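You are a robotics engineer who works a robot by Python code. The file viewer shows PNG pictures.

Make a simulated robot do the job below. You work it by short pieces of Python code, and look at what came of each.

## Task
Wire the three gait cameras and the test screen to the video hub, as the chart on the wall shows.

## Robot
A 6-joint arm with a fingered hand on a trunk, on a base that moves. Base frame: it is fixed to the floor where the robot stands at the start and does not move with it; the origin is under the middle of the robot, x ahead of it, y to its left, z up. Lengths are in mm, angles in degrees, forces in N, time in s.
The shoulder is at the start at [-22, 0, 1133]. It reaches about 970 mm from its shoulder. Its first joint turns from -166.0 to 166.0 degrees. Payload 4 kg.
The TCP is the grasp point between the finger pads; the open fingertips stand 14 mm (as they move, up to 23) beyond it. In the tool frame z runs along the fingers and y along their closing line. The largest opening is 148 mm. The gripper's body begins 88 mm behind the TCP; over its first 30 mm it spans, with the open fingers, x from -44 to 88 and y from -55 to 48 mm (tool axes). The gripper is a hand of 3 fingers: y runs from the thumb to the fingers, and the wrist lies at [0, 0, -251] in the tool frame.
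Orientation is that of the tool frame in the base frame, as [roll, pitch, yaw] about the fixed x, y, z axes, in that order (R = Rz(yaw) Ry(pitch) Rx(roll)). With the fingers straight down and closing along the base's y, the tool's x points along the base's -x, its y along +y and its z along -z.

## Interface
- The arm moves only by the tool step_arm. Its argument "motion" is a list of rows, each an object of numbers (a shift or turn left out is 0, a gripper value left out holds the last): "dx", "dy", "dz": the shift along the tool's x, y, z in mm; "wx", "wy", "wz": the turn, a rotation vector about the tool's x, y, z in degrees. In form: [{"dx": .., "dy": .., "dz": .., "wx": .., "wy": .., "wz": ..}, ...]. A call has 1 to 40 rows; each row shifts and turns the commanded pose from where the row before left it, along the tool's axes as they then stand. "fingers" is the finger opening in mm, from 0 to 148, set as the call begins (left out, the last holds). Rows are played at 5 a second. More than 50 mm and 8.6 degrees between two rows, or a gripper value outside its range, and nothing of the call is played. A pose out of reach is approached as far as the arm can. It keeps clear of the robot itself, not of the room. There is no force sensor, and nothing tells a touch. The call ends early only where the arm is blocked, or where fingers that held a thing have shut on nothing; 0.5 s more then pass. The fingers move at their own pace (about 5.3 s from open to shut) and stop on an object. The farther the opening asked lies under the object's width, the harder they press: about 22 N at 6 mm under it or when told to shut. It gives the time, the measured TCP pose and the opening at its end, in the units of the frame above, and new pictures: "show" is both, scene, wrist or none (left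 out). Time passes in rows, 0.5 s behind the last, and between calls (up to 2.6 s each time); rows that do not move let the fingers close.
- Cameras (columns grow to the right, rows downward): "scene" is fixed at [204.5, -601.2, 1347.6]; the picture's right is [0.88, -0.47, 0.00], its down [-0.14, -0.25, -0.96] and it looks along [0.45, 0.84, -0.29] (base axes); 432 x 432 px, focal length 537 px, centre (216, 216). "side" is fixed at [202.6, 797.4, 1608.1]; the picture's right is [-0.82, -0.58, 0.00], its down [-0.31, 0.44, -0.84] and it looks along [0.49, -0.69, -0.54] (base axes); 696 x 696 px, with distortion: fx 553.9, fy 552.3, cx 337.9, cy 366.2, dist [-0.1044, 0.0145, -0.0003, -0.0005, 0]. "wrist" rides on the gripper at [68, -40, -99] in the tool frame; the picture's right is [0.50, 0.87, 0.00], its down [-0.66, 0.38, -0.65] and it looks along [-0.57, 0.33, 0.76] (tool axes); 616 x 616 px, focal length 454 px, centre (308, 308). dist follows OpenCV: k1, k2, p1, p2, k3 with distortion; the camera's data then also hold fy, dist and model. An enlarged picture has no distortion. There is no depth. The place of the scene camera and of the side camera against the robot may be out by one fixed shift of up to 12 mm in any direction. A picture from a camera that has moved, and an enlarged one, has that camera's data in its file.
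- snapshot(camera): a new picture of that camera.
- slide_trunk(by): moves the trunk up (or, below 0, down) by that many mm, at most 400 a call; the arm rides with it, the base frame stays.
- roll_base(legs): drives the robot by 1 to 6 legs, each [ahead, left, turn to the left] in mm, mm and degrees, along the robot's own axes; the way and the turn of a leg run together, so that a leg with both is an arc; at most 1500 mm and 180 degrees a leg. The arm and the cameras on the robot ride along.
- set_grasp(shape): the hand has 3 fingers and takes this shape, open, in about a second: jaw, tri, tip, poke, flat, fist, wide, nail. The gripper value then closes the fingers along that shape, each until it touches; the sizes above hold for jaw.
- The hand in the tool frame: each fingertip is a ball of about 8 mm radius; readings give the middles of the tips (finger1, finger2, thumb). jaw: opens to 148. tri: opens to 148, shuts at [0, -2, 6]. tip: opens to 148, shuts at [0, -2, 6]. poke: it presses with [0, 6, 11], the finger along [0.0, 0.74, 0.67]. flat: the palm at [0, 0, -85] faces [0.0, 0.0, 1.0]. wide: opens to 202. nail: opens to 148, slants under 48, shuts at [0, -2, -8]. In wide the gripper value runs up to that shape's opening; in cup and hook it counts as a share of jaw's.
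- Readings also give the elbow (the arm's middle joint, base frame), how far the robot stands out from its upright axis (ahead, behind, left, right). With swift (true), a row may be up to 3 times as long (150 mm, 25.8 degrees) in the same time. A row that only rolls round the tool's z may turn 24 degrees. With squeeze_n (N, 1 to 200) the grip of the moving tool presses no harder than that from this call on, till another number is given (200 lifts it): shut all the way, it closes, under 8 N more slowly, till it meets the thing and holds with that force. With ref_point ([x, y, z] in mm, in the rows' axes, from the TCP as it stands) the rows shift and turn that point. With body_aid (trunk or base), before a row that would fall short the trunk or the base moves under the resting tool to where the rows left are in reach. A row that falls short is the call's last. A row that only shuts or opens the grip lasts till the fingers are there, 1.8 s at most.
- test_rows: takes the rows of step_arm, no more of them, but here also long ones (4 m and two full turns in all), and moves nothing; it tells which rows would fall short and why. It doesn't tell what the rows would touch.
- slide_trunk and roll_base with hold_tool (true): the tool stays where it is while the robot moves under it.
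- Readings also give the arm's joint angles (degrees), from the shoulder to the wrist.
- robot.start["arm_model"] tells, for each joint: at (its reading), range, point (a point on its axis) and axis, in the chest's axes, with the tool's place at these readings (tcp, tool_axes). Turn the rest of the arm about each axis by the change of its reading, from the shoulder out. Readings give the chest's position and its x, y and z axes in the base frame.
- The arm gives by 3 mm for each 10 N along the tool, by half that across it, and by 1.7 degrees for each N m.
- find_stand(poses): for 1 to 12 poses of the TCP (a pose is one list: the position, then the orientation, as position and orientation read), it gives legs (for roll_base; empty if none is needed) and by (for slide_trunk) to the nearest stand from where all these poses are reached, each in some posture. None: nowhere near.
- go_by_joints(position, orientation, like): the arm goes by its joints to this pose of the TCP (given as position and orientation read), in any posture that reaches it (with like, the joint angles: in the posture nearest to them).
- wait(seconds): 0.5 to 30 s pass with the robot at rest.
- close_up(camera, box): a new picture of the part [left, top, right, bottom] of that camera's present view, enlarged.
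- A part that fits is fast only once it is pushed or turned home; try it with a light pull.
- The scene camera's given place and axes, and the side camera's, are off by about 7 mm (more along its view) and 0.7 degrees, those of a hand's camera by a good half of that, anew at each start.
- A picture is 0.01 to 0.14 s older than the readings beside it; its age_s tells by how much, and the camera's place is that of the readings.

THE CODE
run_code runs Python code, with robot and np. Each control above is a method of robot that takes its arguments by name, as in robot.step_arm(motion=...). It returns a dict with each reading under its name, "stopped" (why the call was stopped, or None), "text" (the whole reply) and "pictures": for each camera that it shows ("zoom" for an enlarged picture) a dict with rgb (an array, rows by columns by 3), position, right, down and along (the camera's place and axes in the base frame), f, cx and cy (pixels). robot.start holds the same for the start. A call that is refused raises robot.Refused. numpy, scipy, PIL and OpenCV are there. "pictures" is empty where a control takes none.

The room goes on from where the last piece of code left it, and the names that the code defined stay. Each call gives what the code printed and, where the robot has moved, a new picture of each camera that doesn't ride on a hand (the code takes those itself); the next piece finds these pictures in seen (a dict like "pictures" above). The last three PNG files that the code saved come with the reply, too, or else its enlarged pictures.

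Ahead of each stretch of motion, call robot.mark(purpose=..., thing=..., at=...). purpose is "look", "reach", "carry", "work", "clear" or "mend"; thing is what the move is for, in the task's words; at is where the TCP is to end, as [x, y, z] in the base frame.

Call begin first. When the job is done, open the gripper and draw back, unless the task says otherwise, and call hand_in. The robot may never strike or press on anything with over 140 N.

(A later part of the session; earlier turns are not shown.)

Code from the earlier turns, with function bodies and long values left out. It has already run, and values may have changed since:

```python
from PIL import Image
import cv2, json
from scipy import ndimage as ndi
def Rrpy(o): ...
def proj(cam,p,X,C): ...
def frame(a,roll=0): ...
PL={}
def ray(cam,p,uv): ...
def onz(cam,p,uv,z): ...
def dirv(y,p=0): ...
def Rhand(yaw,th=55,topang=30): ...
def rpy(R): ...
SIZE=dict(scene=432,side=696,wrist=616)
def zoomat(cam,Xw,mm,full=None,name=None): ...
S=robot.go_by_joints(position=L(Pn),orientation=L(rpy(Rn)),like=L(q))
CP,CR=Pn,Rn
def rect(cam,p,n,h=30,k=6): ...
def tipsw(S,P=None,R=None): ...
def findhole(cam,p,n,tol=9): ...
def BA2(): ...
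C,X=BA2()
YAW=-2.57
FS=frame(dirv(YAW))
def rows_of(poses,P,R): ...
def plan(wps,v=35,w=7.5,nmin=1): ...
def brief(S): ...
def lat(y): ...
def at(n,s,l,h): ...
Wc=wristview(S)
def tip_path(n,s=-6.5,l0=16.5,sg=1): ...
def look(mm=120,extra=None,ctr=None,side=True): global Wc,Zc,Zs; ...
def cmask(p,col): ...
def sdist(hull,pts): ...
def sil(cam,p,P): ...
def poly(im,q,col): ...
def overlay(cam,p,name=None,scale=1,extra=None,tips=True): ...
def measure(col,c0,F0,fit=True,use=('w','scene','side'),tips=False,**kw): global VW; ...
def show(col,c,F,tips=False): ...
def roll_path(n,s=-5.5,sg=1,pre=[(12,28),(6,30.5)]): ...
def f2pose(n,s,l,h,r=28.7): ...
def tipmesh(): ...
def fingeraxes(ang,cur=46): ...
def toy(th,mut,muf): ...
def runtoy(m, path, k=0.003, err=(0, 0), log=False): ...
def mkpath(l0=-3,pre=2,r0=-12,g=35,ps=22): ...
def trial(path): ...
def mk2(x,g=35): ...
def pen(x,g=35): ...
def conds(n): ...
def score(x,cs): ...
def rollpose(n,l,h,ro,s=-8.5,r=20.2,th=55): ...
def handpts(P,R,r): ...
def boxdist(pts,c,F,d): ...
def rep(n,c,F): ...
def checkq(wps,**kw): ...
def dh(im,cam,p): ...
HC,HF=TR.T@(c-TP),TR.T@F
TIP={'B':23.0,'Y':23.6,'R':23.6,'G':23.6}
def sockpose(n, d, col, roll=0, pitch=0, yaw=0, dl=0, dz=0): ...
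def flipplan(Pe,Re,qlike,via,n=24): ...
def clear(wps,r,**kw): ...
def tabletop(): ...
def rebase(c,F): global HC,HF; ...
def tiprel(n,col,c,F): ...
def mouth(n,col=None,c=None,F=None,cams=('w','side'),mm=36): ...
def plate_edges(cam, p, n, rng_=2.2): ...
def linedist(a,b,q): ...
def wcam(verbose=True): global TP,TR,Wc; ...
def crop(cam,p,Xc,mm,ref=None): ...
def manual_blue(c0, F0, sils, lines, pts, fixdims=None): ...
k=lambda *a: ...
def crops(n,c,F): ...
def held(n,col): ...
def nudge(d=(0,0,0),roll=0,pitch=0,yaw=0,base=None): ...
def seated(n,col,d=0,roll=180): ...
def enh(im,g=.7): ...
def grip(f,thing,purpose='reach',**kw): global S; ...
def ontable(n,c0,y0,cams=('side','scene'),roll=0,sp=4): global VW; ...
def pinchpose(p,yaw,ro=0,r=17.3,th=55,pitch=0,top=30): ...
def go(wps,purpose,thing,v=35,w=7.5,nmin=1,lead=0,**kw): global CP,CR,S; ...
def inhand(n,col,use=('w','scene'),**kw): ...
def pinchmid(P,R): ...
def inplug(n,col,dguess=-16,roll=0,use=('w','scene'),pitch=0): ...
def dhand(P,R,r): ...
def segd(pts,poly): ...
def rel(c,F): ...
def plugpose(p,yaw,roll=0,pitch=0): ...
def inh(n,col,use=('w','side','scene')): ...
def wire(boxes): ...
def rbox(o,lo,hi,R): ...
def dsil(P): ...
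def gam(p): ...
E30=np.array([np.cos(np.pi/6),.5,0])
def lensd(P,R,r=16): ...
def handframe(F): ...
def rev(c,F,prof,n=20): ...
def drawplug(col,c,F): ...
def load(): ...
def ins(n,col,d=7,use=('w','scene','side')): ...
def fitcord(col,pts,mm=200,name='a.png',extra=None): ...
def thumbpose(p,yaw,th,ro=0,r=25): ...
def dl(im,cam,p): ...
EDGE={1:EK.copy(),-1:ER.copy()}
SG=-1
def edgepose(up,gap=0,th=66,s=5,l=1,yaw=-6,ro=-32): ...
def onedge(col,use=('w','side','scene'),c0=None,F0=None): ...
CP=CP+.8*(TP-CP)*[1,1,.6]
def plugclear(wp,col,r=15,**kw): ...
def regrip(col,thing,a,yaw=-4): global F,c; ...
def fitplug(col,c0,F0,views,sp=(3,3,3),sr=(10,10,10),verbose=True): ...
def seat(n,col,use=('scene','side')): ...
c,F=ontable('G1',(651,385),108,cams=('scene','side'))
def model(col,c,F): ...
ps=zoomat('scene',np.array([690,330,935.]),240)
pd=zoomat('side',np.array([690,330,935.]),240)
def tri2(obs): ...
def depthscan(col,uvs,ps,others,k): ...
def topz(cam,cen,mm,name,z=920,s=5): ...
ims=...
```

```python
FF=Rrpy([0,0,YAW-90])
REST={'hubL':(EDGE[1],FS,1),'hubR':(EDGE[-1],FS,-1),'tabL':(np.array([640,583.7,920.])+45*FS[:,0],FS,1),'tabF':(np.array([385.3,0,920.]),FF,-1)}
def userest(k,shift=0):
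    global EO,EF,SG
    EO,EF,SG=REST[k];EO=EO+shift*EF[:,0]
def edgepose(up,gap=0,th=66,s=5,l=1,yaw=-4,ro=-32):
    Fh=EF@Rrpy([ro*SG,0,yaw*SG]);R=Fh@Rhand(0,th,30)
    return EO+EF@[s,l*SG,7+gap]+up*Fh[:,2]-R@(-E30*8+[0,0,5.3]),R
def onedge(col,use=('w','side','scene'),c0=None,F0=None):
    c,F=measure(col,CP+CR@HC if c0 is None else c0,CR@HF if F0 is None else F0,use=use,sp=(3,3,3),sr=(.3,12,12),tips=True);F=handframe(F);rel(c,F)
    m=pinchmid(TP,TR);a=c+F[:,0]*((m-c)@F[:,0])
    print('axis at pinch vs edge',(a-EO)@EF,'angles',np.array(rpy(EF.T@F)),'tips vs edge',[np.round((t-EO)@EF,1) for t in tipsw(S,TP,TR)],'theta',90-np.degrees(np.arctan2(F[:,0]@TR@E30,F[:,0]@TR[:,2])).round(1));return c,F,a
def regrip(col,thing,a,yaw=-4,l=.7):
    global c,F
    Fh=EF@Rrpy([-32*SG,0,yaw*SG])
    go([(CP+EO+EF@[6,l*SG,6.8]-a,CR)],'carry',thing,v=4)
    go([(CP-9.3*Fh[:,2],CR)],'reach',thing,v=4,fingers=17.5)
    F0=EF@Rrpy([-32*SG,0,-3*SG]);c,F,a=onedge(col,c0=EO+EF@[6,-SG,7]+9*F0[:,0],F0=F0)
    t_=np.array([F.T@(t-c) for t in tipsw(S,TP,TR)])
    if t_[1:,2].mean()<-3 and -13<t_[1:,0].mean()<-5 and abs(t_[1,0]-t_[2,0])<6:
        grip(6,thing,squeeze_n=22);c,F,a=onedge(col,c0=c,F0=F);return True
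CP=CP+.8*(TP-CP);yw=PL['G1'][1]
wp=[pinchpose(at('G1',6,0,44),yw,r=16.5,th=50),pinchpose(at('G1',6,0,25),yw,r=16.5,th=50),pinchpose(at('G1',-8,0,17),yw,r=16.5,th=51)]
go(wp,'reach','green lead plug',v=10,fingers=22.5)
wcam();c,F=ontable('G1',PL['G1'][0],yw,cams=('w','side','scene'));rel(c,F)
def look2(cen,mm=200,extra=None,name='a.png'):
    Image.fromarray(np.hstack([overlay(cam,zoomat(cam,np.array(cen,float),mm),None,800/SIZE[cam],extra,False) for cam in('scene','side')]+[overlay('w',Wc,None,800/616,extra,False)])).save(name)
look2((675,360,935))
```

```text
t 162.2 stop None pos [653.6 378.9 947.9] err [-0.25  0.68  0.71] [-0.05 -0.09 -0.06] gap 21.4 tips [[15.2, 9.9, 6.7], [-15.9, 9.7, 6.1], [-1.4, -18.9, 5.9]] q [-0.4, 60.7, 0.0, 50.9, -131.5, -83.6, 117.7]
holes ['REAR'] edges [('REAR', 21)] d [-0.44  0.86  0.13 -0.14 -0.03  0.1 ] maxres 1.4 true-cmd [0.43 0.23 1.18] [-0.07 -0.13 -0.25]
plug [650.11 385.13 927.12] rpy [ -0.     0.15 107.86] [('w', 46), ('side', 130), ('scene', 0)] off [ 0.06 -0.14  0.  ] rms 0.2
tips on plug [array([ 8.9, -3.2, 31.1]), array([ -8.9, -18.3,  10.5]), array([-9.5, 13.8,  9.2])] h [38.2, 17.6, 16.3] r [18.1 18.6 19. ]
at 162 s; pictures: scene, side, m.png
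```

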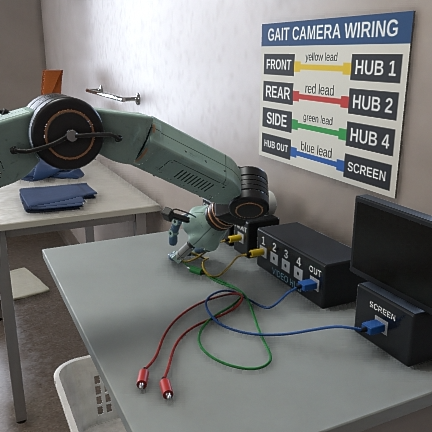

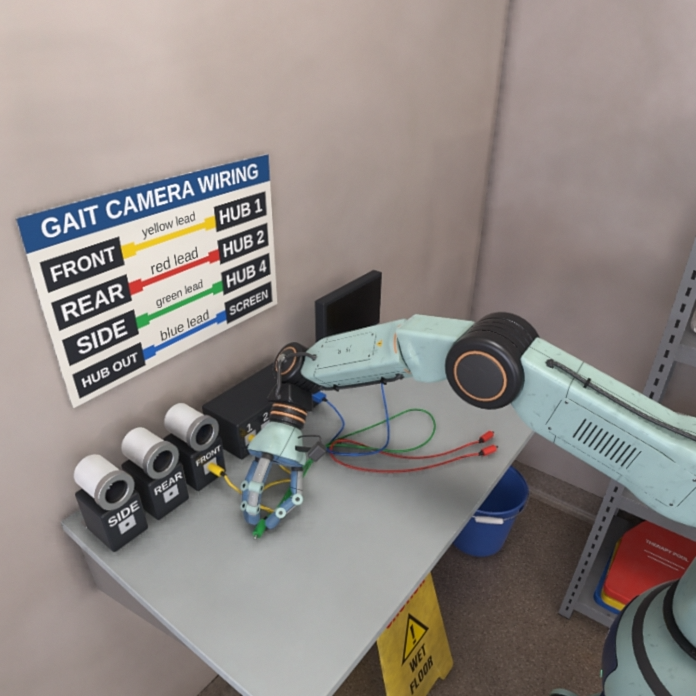

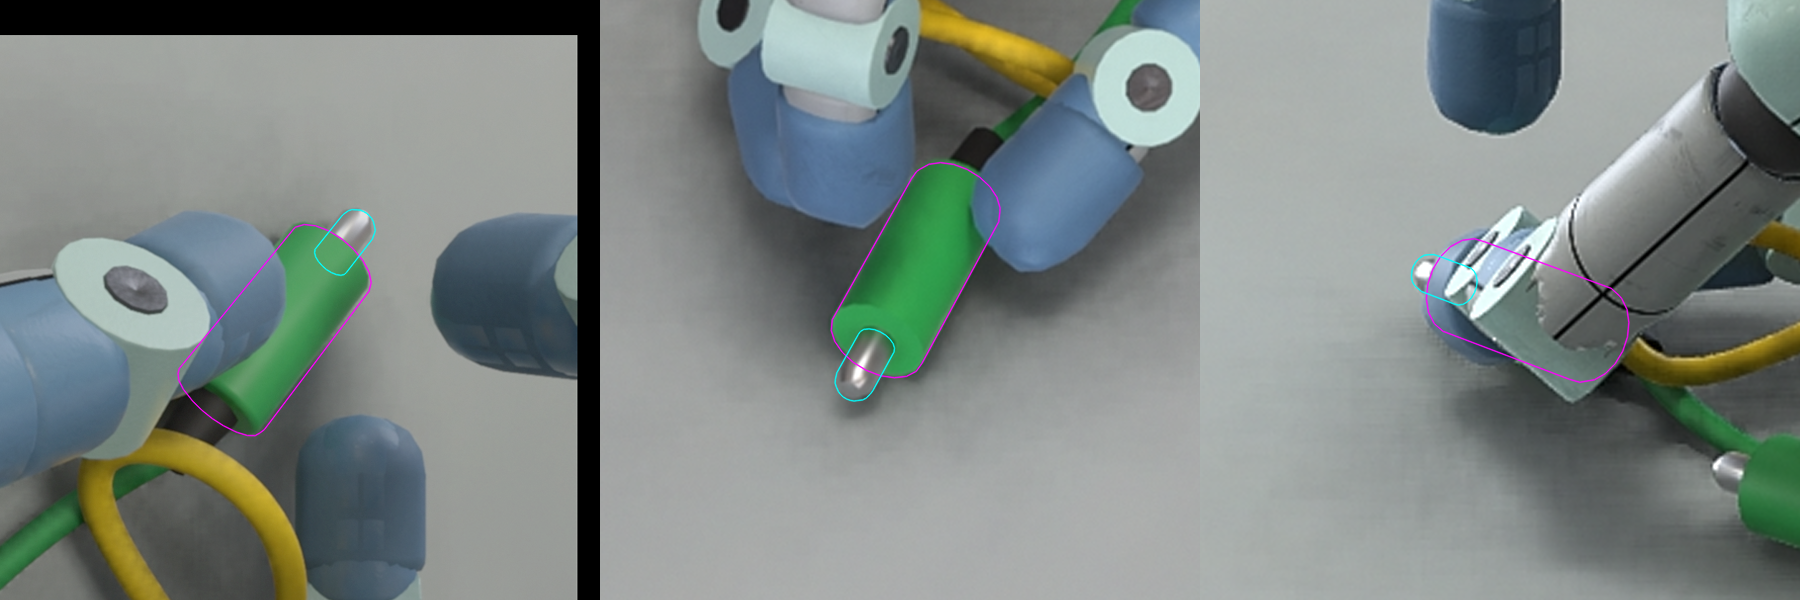

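```python
def look2(cen,mm=200,extra=None,name='a.png'):
    Image.fromarray(np.hstack([cv2.resize(overlay(cam,zoomat(cam,np.array(cen,float),mm),None,660/SIZE[cam],extra,False),(660,660)) for cam in('scene','side')]+[cv2.resize(overlay('w',Wc,None,660/616,extra,False),(660,660))])).save(name)
def pinch(n,thing,s=-8,h=9.,use=('w','side','scene')):
    global CP,c,F
    CP=CP+.9*(TP-CP);yw=PL[n][1]
    go([pinchpose(at(n,s,0,h),yw,r=16.5,th=52)],'reach',thing,v=6)
    wcam();c,F=ontable(n,PL[n][0],yw,cams=use);rel(c,F)
    t_=np.array([F.T@(t-c) for t in tipsw(S,TP,TR)])
    if abs(t_[1,0]-t_[2,0])<4 and -12<t_[1:,0].mean()<-5 and t_[1:,2].mean()<3.3:
        grip(13,thing,squeeze_n=4.5)
        c,F=measure(n[0],c,F,use=use,sp=(2,2,1),sr=(.3,5,5),tips=True);rel(c,F);rebase(c,handframe(F));return True
pinch('G1','green lead plug',use=('w','side'))
look2((675,360,935))
userest('tabL')
p0=pinchmid(CP,CR)
wp=[(CP+[-1,8,7],CR),pinchpose(p0+[-4,60,16],85,r=16.5,th=52),pinchpose((668,545,946),20,ro=-15,r=16.5,th=58),edgepose(3,7,yaw=-8)]
checkq(wp,v=22,w=7);clear(wp,16,v=22,w=7);print(robot.test_rows(motion=plan(wp,v=22,w=7)[1])['text'])
```

```text
t 162.9 stop None pos [651.7 377.4 939.8] err [-0.75 -0.45  0.6 ] [ 0.12 -0.22 -0.01] gap 21.6 tips [[15.2, 9.9, 6.7], [-15.9, 9.7, 6.1], [-1.4, -18.9, 5.9]] q [-0.1, 62.2, 0.0, 49.9, -130.9, -84.7, 116.6]
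holes [] edges [('REAR', 15)] d [-1.33  0.89 -0.18 -0.2  -0.04  0.  ] maxres 2.2 true-cmd [-0.07 -0.61  1.32] [ 0.11 -0.14 -0.25]
plug [648.97 384.64 926.77] rpy [  0.     0.02 108.85] [('w', 139), ('side', 77)] off [-0.2 -0. ] rms 0.21
tips on plug [array([ 8.3, -2.1, 23.9]), array([ -9.1, -17.2,   3. ]), array([-9.7, 14.8,  1.7])] h [30.7, 9.8, 8.4] r [18.1 18.6 19. ]
t 163.9 stop None pos [651.8 377.3 940. ] err [-0.65 -0.55  0.8 ] [ 0.04 -0.06 -0.17] gap 19.4 tips [[12.6, 6.9, 4.7], [-11.5, 7.3, 3.9], [-0.3, -15.9, 5.3]] q [-0.1, 62.2, 0.0, 49.9, -130.9, -84.6, 116.5]
holes [] edges [('REAR', 12)] d [-0.04  0.21 -0.15 -0.02 -0.09  0.1 ] maxres 1.0 true-cmd [-0.43 -1.17  0.3 ] [ 0.05 -0.09 -0.24]
plug [650.98 385.16 926.69] rpy [ -0.14  -3.26 106.87] [('w', 58), ('side', 76)] off [ 0.15 -0.06] rms 0.22
tips on plug [array([ 5.3,  1.9, 21. ]), array([ -8.7, -10.6,   5.9]), array([-9.3, 15. ,  3.6])] h [27.9, 12.1, 9.7] r [14.4 13.6 15.9]
n 22 q end [-47.  68.  54.  92. -66. -32.] min [ -47.   38.   49. -131.  -85.  -32.] max [ -0.  68. 103.  92. -22. 118.] min|J6| 22.0
min finger height, finger-panel, cam height, cam-panel, wrist height [ -0.38  82.02  53.16 172.77 111.15]
every row is in reach
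fingertips at the last pose, as now bent (base frame): [[699.0, 593.0, 954.0], [688.0, 575.0, 945.0], [692.0, 596.0, 929.0]]
at 164 s; pictures: scene, side, m.png, a.png
```

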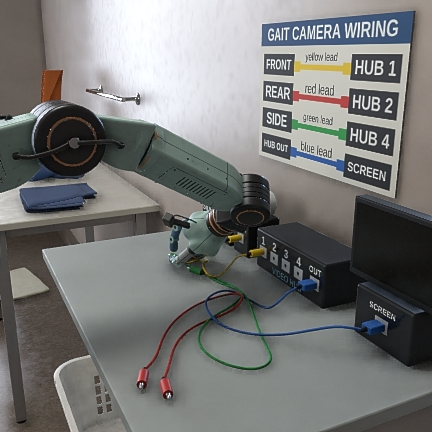

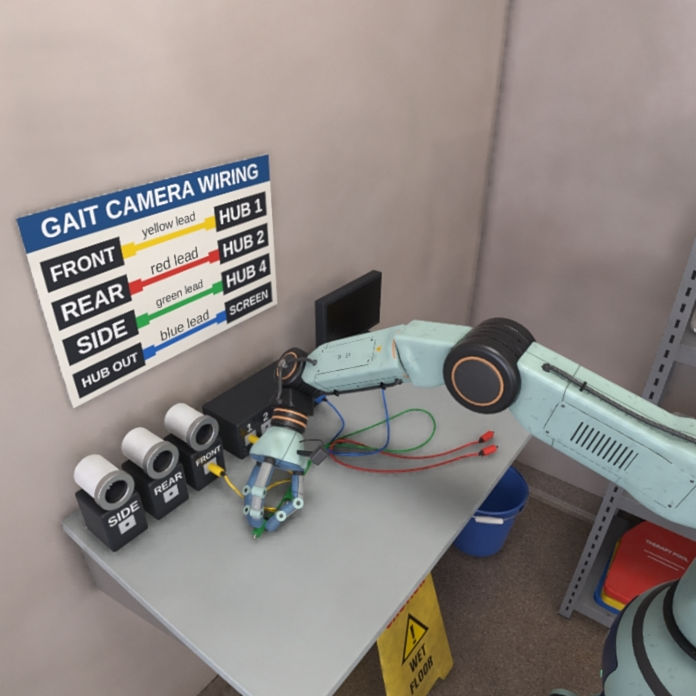

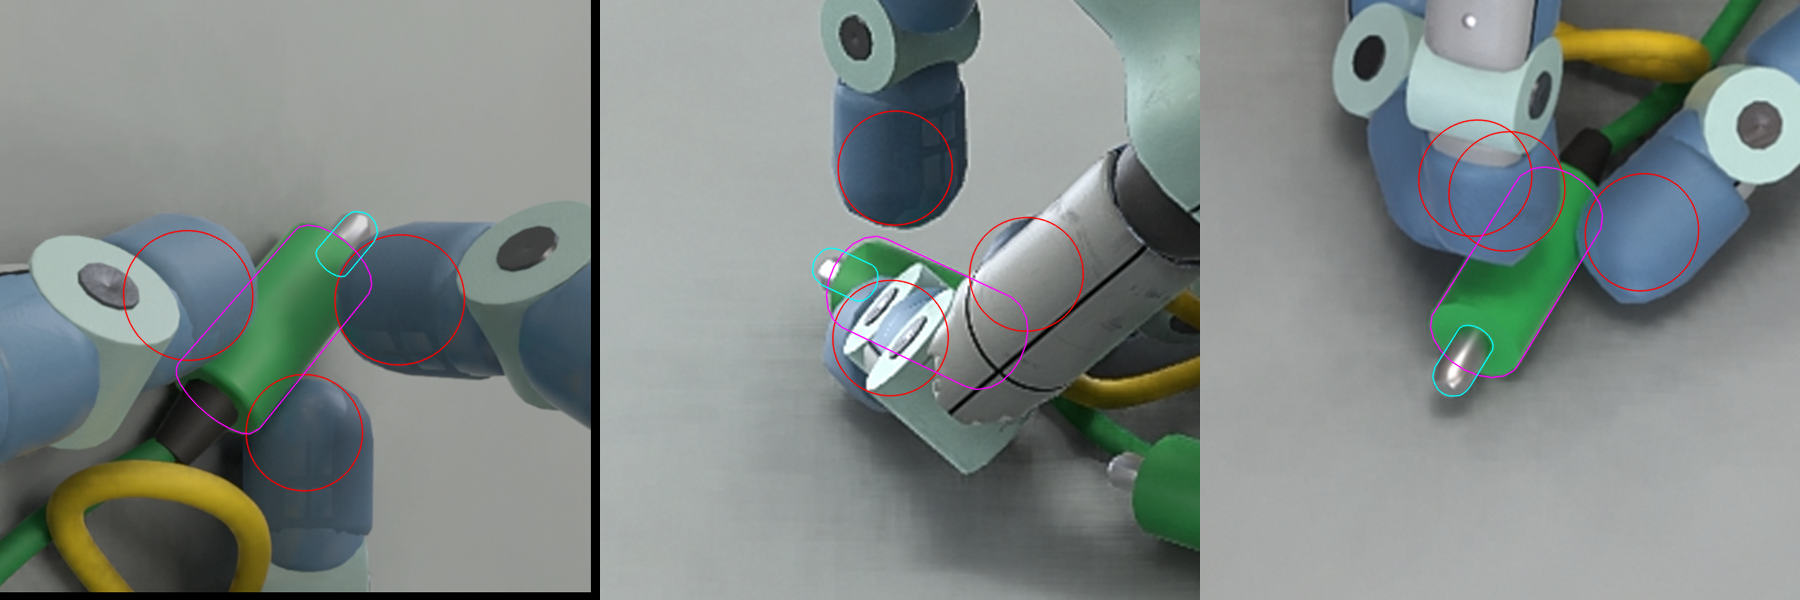

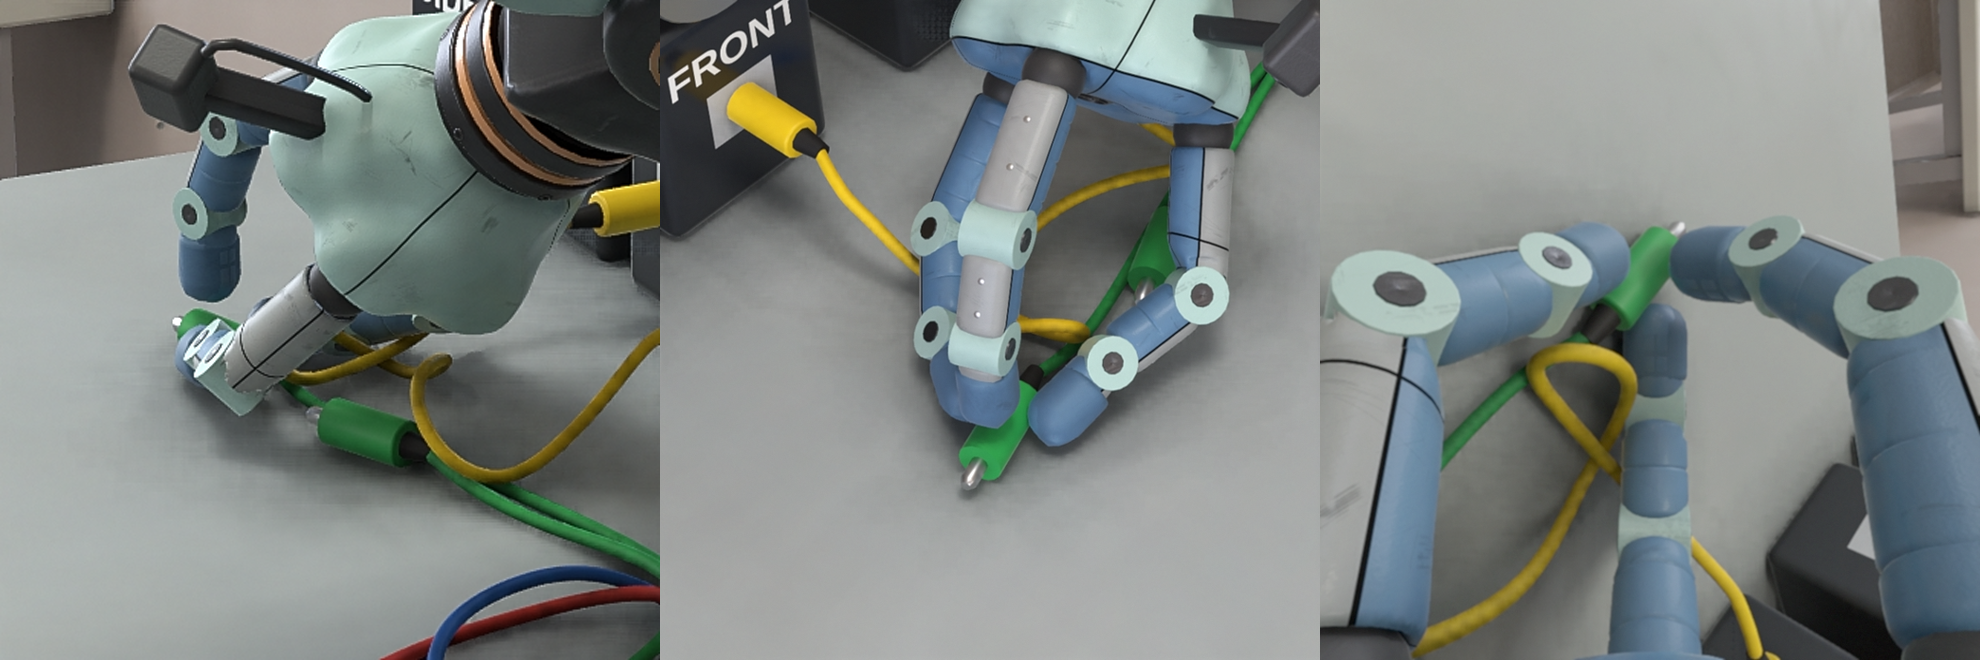

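```python
_cm=cmask
def cmask(p,col):
    h=cv2.cvtColor(cv2.GaussianBlur(np.asarray(p['rgb']).astype(np.uint8),(3,3),0),cv2.COLOR_RGB2HSV).astype(int);H,S_,V=h.transpose(2,0,1)
    if col=='G': return (H>52)&(H<74)&(S_>62)&(V>30)
    if col=='R': return ((H<9)|(H>168))&(S_>62)&(V>40)
    return _cm(p,col)
c,F=measure('G',c,frame(dirv(107),0),use=('w','side','scene'),sp=(2,2,.5),sr=(.3,2,5),tips=True);rel(c,F)
print(robot.test_rows(motion=[{'dx':0}])['text'],[t.round(1) for t in tipsw(S)])
```

```text
holes [] edges [('REAR', 12)] d [-0.04  0.21 -0.15 -0.02 -0.09  0.1 ] maxres 1.0 true-cmd [-0.43 -1.17  0.3 ] [ 0.05 -0.09 -0.24]
plug [650.73 384.9  926.85] rpy [ -0.04  -0.39 104.73] [('w', 73), ('scene', 14), ('side', 86)] off [ 0.3  -0.24  0.24] rms 0.33
tips on plug [array([ 4.4,  1.8, 21. ]), array([ -8.4, -11.3,   5.3]), array([-9.8, 14.4,  3. ])] h [27.9, 12.1, 9.7] r [14.4 13.6 15.9]
every row is in reach
fingertips at the last pose, as now bent (base frame): [[649.0, 389.0, 947.0], [665.0, 381.0, 931.0], [639.0, 373.0, 929.0]] [array([647.7, 389.1, 948.4]), array([663.6, 380.2, 932.6]), array([639.1, 372.3, 930.3])]
at 164 s; pictures: scene, side, m.png
```

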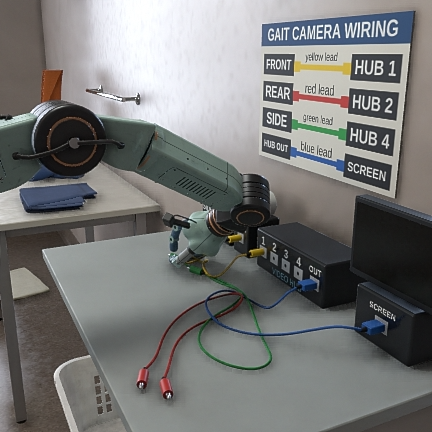

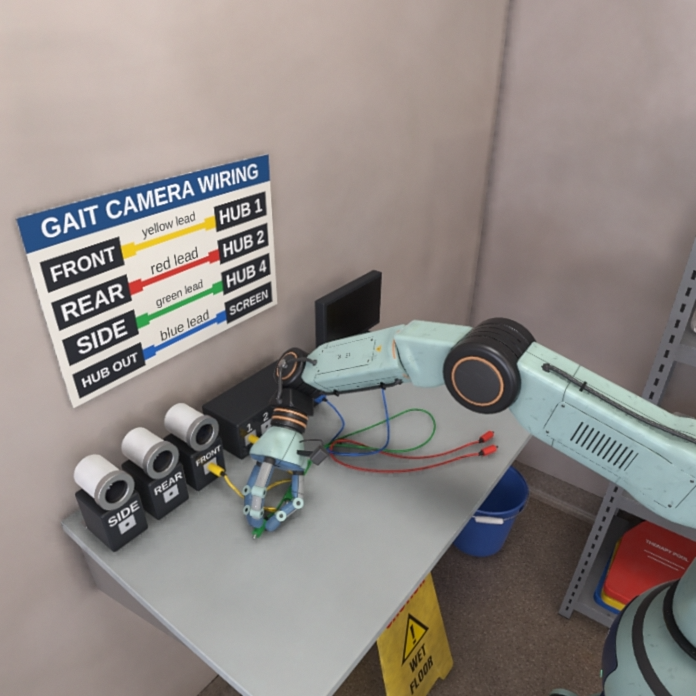

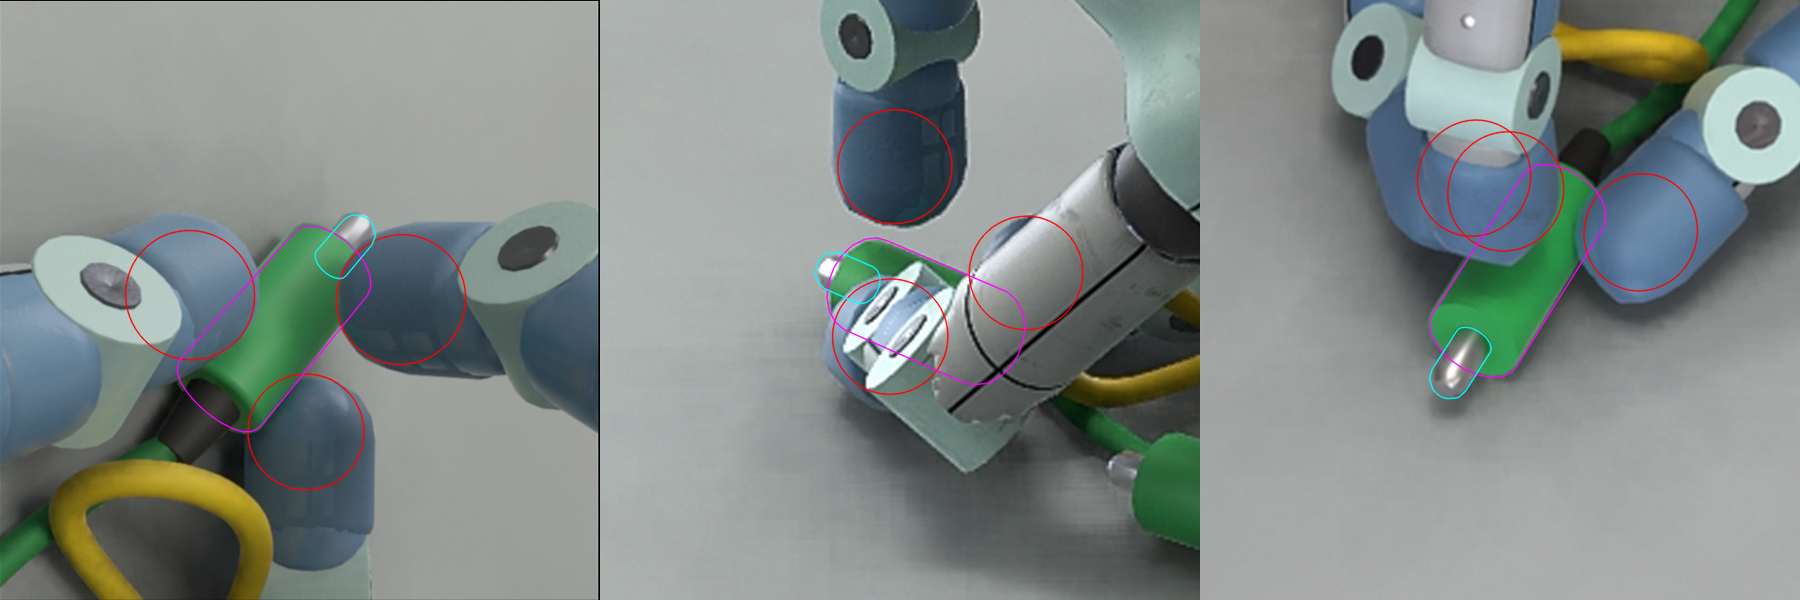

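```python
rebase(c,handframe(F));F_in0=CR.T@F[:,0]
wp=[(CP+[-1,7,7],CR),pinchpose(p0+[-4,60,13],82,r=16.5,th=52),pinchpose((678,560,943),5,ro=-15,r=16.5,th=58)]
go(wp,'carry','green lead plug',v=26,w=7.5)
c,F,a=onedge('G')
t_=np.array([F.T@(t-c) for t in tipsw(S,TP,TR)])
```

```text
t 168.2 stop None pos [676.9 564.3 954.5] err [-0.16  1.74  1.67] [ 0.12 -0.09  0.07] gap 13.0 tips [[7.1, 4.3, 2.6], [-10.7, 7.8, 5.4], [-0.3, -13.6, 5.0]] q [-41.9, 49.6, 0.0, 83.9, 77.0, -42.3, -7.3]
holes ['SIDE', 'H3', 'H4'] edges [('SIDE', 36), ('FRONT', 12), ('H1', 21), ('H2', 17), ('H3', 21), ('H4', 9), ('OUT', 9), ('SCR', 9)] d [ 0.1   0.16  0.14 -0.05  0.06 -0.01] maxres 1.6 true-cmd [0.29 1.09 0.72] [ 0.05 -0.12  0.03]
plug [688.21 561.38 943.38] rpy [-18.16  -6.02  11.28] [('w', 51), ('scene', 60)] off [ 0.01 -0.08] rms 0.12
tips on plug [array([-1.8,  1.5, 16.6]), array([ -9.3, -10.6,   5.1]), array([-8.8, 13. ,  2.5])] h [39.1, 29.5, 22.2] r [ 8.3 13.2 13.6]
axis at pinch vs edge [ -4.55 -22.28  22.44] angles [-11.95  -6.02  13.85] tips vs edge [array([ -0.4, -16.2,  39.1]), array([ -3.3, -31.6,  29.5]), array([-7.5, -9.4, 22.2])] theta 50.7
at 168 s; pictures: scene, side, m.png
```

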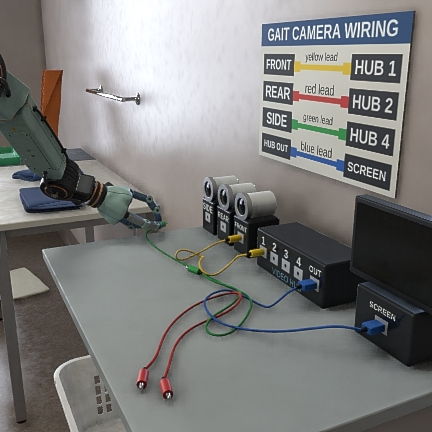

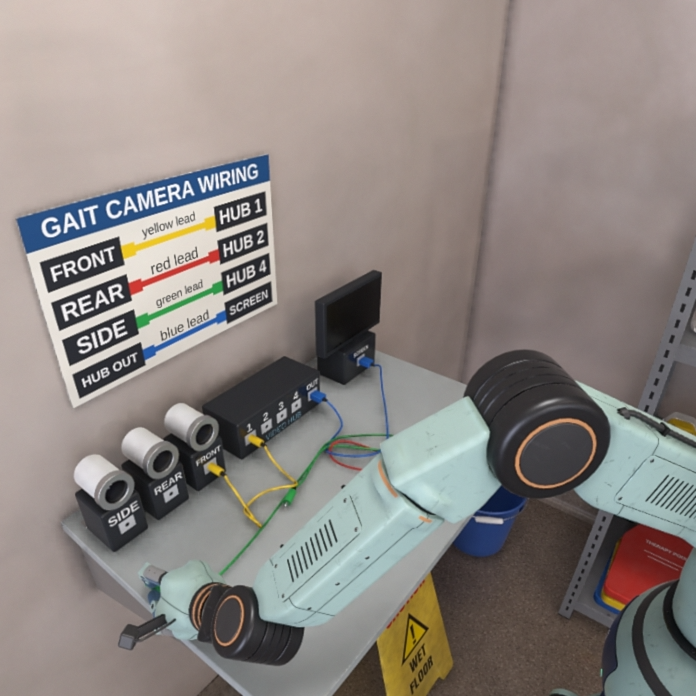

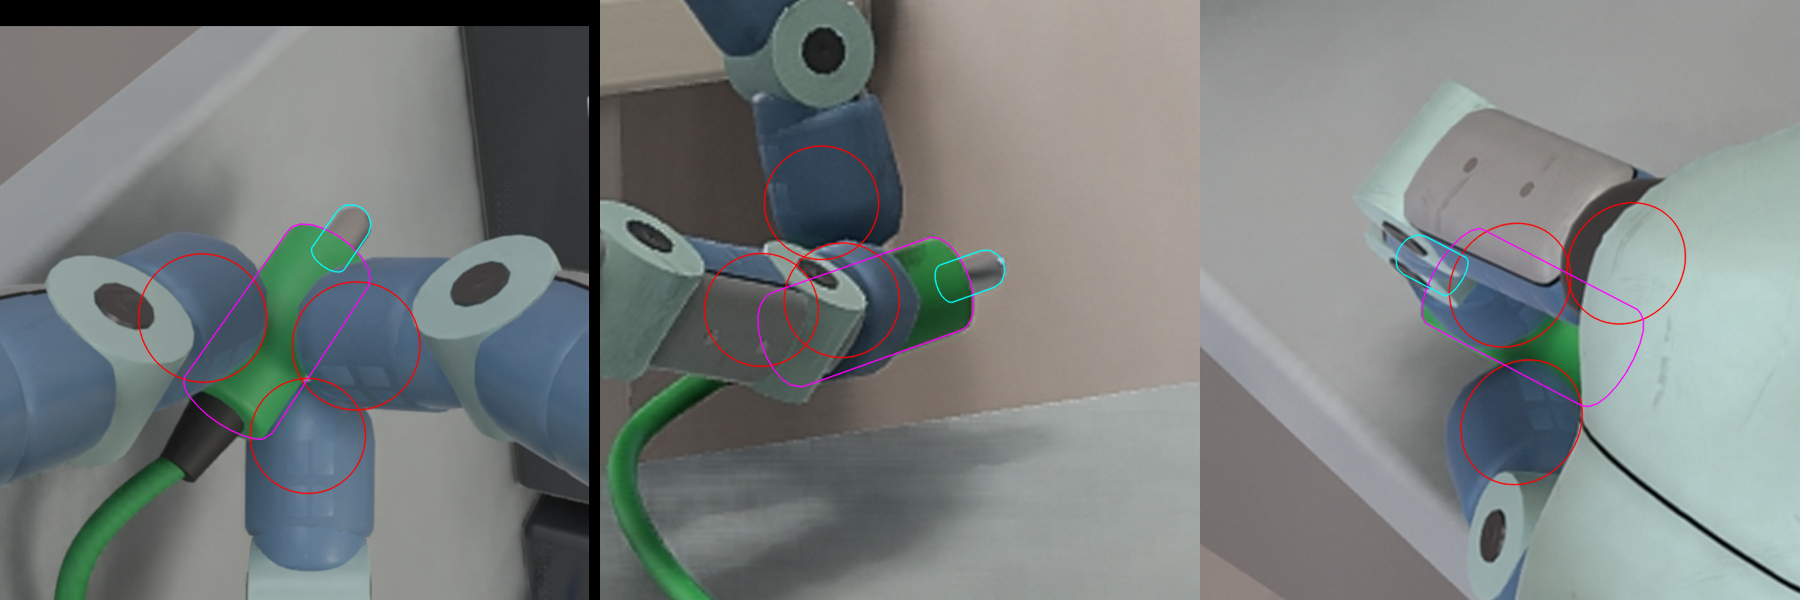

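```python
rebase(c,F);userest('tabL',-8)
ah=CR.T@(a-CP)
def restpose(gap,l,**kw):
    R=edgepose(0,**kw)[1];return EO+EF@[6,l*SG,6.8+gap]-R@ah,R
def sink(col,thing,yaw=-4,depth=9.3):
    global c,F
    Fh=EF@Rrpy([-32*SG,0,yaw*SG])
    go([(CP-depth*Fh[:,2],CR)],'reach',thing,v=4,fingers=17.5)
    F0=EF@Rrpy([-32*SG,0,-3*SG]);c,F,a=onedge(col,c0=EO+EF@[6,-SG,7]+9*F0[:,0],F0=F0)
    t_=np.array([F.T@(t-c) for t in tipsw(S,TP,TR)])
    if t_[1:,2].mean()<-3 and -13<t_[1:,0].mean()<-5 and abs(t_[1,0]-t_[2,0])<6:
        grip(6,thing,squeeze_n=22);c,F,a=onedge(col,c0=c,F0=F);return True
go([restpose(5,-3,ro=-29,th=65,yaw=-3),restpose(0,.5)],'carry','green lead plug',v=10,w=7)
c,F,a=onedge('G');v_=(a-EO)@EF
if abs(v_[1]-.5)<1.8 and v_[2]<9.5: sink('G','green lead plug',depth=10)
```

```text
t 169.7 stop None pos [678.1 589.7 936.9] err [-1.99  1.24  1.41] [-0.26 -0.35 -0.05] gap 13.6 tips [[12.5, 7.6, 6.3], [-11.5, 11.5, 6.0], [0.2, -13.8, 6.3]] q [-47.6, 65.1, 0.0, 62.4, 86.5, -63.8, -26.3]
holes ['SIDE'] edges [('SIDE', 31), ('REAR', 7), ('FRONT', 21), ('H1', 21), ('H2', 9), ('H3', 18), ('H4', 18), ('OUT', 9)] d [ 0.05 -0.16  0.22 -0.02  0.05 -0.07] maxres 2.1 true-cmd [-0.72  1.19  1.3 ] [-0.29 -0.35  0.03]
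plug [687.97 571.48 926.61] rpy [-32.33  -0.62  25.82] [('w', 106), ('scene', 99), ('side', 146)] off [0.01 0.26 0.39] rms 0.25
tips on plug [array([13.2, 13.3, 23.3]), array([-5.4,  0.7, 13.9]), array([ 5.7, 23.3,  2. ])] h [26.2, 19.9, 3.0] r [14.6 16.3 13.8]
axis at pinch vs edge [11.61 -9.98  6.61] angles [-13.95  -0.62  28.39] tips vs edge [array([14.1, 12.4, 26.2]), array([ 4.7, -9.1, 19.9]), array([ 5.6, 13. ,  3. ])] theta 47.1
at 170 s; pictures: scene, side, m.png
```

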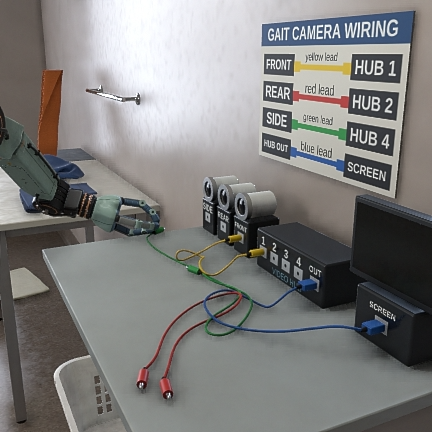

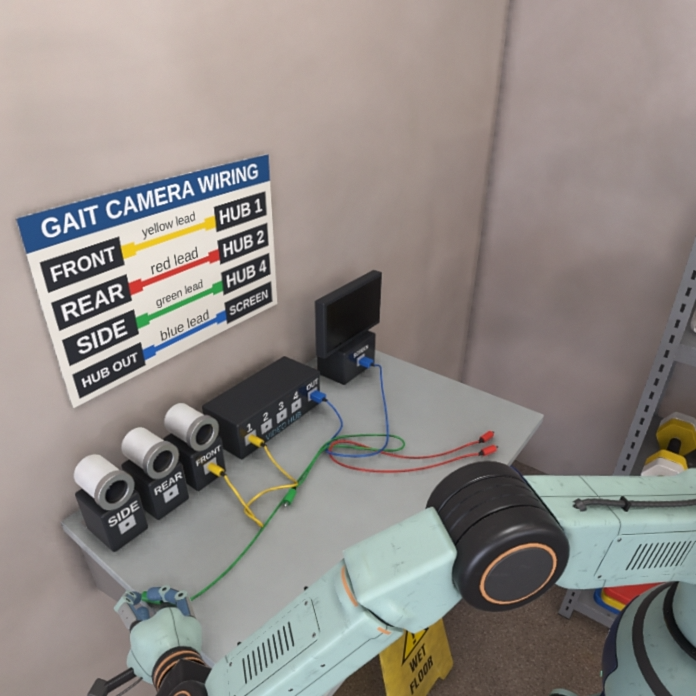

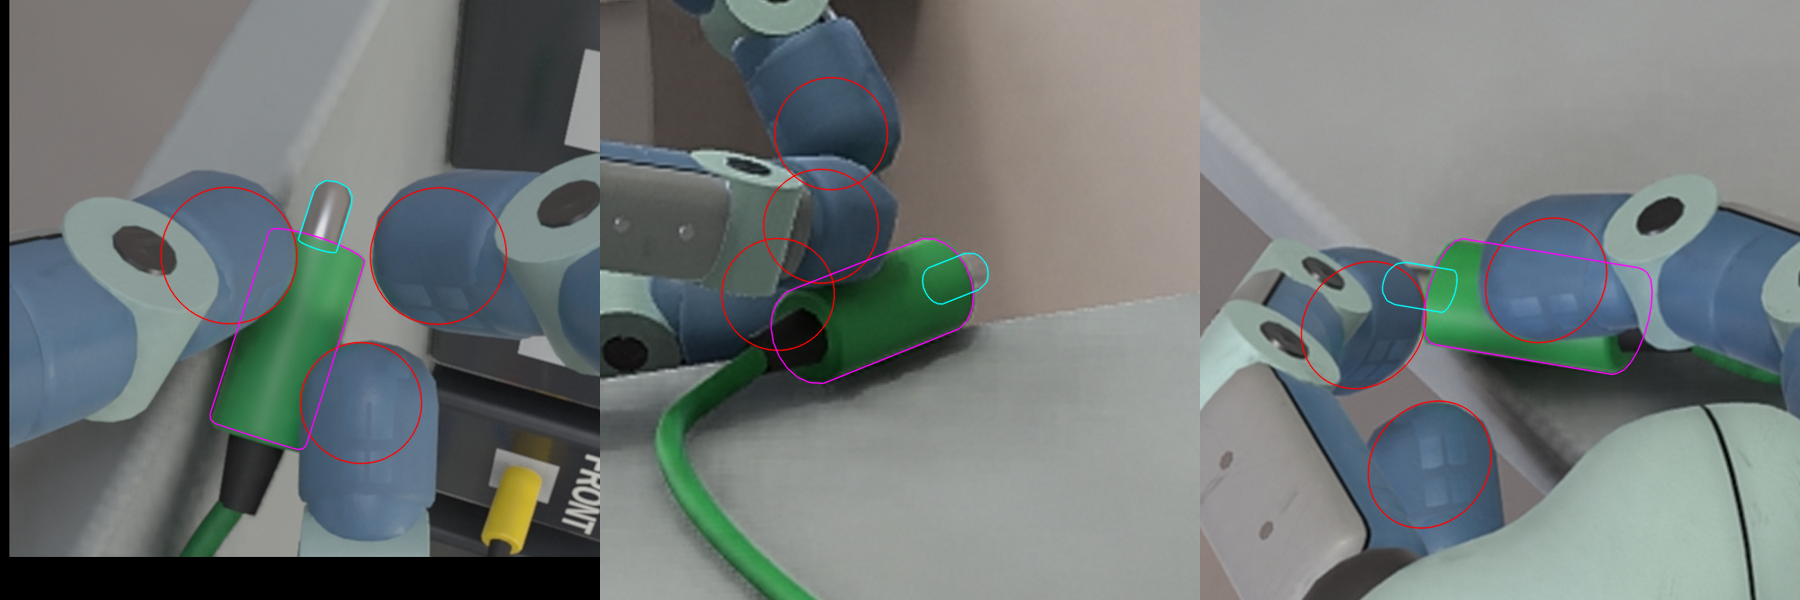

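```python
PL['G1']=(c,25.8);CP=CP+.7*(TP-CP)
wp=[(CP+[0,-3,5],CR),pinchpose(at('G1',-8,3,19),18,ro=-12,r=16.5,th=56),pinchpose(at('G1',-8,0,15),25,r=16.5,th=52)]
print([np.round((handpts(P,R,18)[[47,71]]-c)@frame(dirv(25.8))+[0,0,7]).tolist() for P,R in plan(wp,v=8)[0]])
go(wp,'mend','green lead plug',v=8,fingers=22.5)
wcam();c,F=ontable('G1',PL['G1'][0],25.8,cams=('w','side','scene'));rel(c,F);print((c-EO)@EF)
```

```text
[[[-9.0, 2.0, 17.0], [5.0, 24.0, 1.0]], [[-10.0, 0.0, 21.0], [5.0, 23.0, 4.0]], [[-11.0, -3.0, 23.0], [3.0, 20.0, 7.0]], [[-11.0, -6.0, 24.0], [0.0, 19.0, 10.0]], [[-11.0, -9.0, 24.0], [-2.0, 19.0, 13.0]], [[-11.0, -11.0, 23.0], [-5.0, 18.0, 15.0]], [[-10.0, -13.0, 21.0], [-7.0, 18.0, 16.0]], [[-10.0, -14.0, 18.0], [-8.0, 17.0, 16.0]], [[-9.0, -15.0, 16.0], [-8.0, 16.0, 15.0]], [[-9.0, -16.0, 15.0], [-8.0, 16.0, 15.0]]]
t 172.1 stop None pos [681.8 568.8 944.1] err [ 0.72  0.65 -1.1 ] [-0.03  0.03 -0.25] gap 22.7 tips [[16.6, 9.0, 5.7], [-16.6, 10.0, 6.1], [-0.1, -18.9, 6.4]] q [-32.1, 44.3, 0.0, 90.5, 31.9, -15.2, 30.3]
holes [] edges [] d [ 0.06 -0.19 -0.54 -0.01  0.03  0.05] maxres 0.9 true-cmd [ 0.89  0.3  -1.49] [-0.02  0.05 -0.19]
plug [685.29 573.66 926.97] rpy [-0.    0.94 37.06] [('w', 149), ('side', 112), ('scene', 11)] off [ 0.03  0.   -0.03] rms 0.14
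tips on plug [array([ 9.6, -5.1, 28.2]), array([-10.4, -18.5,   5.4]), array([-3.2, 14. ,  5.2])] h [35.1, 12.6, 12.3] r [18.9 19.4 18.9]
[ 8.7  -8.    6.97]
at 172 s; pictures: scene, side, m.png
```

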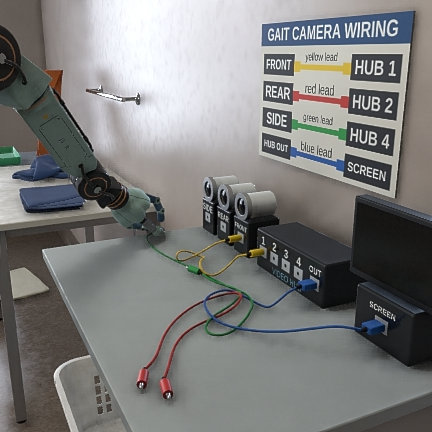

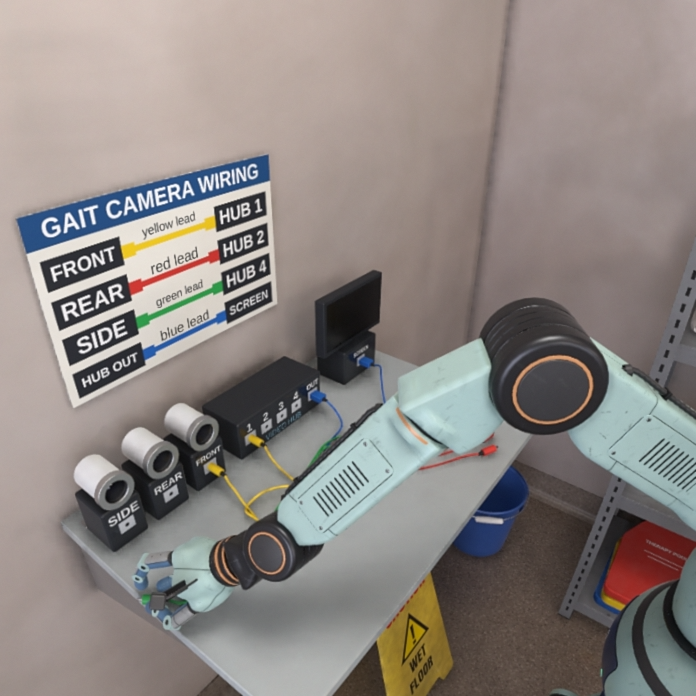

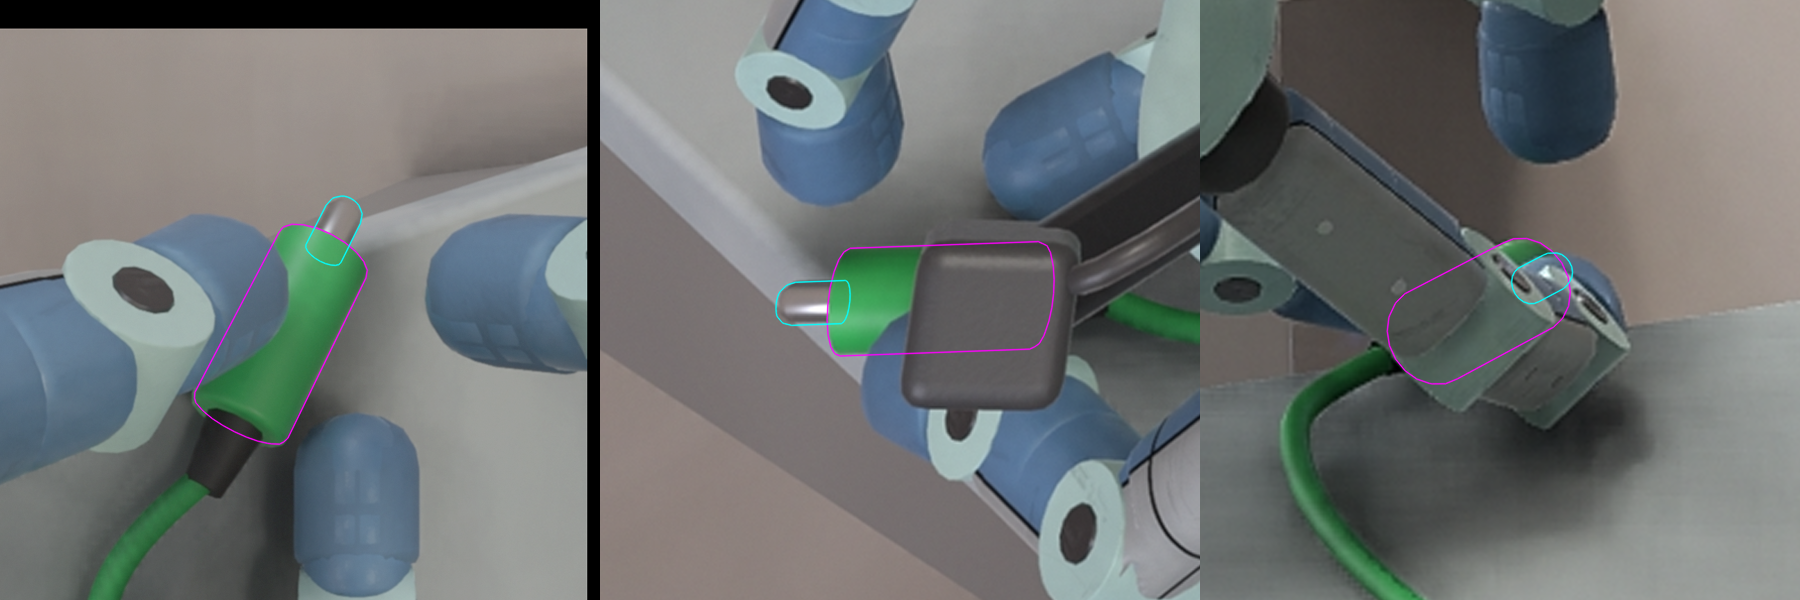

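```python
def pinch(n,thing,s=-8,h=9.,l=0,dy=0,use=('w','side','scene')):
    global CP,c,F
    CP=CP+.8*(TP-CP);yw=PL[n][1]
    go([pinchpose(at(n,s,l,h),yw+dy,r=16.5,th=52)],'reach',thing,v=6,w=5)
    wcam();c,F=ontable(n,PL[n][0],yw,cams=use);rel(c,F)
    t_=np.array([F.T@(t-c) for t in tipsw(S,TP,TR)])
    if abs(t_[1,0]-t_[2,0])<4 and -12<t_[1:,0].mean()<-5 and t_[1:,2].mean()<2.6:
        grip(12,thing,squeeze_n=4.5)
        c,F=measure(n[0],c,F,use=use,sp=(2,2,1),sr=(.3,5,5),tips=True);rel(c,F);rebase(c,handframe(F));return True
pinch('G1','green lead plug',l=-1.3,dy=-1,h=8.8,use=('w','side'))
```

```text
t 173.1 stop None pos [681.1 567.9 938.4] err [ 1.13 -0.11 -0.6 ] [-0.16 -0.11 -0.24] gap 22.8 tips [[16.6, 9.0, 5.7], [-16.0, 9.8, 5.1], [-0.1, -18.9, 6.4]] q [-28.3, 44.5, 0.0, 90.8, -16.6, -13.7, 68.5]
holes [] edges [('REAR', 9)] d [ 0.4  -0.13  0.4   0.01  0.07 -0.01] maxres 0.9 true-cmd [ 0.73 -0.11 -0.08] [-0.2  -0.15 -0.22]
plug [686.49 572.56 926.03] rpy [-0.    0.66 36.35] [('w', 155), ('side', 164)] off [ 0.07 -0.02] rms 0.15
tips on plug [array([ 8.4,  0.1, 24.4]), array([ -9.1, -16.8,   2.7]), array([-8.1, 15.9,  1.3])] h [30.3, 8.8, 7.4] r [18.9 18.8 18.9]
t 174.1 stop None pos [678.9 570.4 938.3] err [-1.07  2.39 -0.7 ] [-0.12  0.11 -0.14] gap 14.9 tips [[7.0, 5.0, 3.3], [-11.1, 7.8, 5.1], [1.1, -15.7, 6.3]] q [-28.4, 44.5, 0.0, 90.9, -16.9, -13.7, 69.0]
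holes [] edges [] d [ 0.44 -0.44 -0.2   0.01  0.01 -0.03] maxres 0.7 true-cmd [-1.35  1.97 -1.1 ] [-0.07  0.05 -0.13]
plug [685.66 574.28 927.38] rpy [-0.01  1.21 36.31] [('w', 5), ('side', 86)] off [0.01 0.01] rms 0.1
tips on plug [array([-0.7, -0.2, 15.2]), array([ -7.9, -11.6,   2.7]), array([-7.4, 14.8,  1. ])] h [22.6, 10.3, 8.6] r [ 8.6 13.6 15.7]
at 174 s; pictures: scene, side, m.png
```

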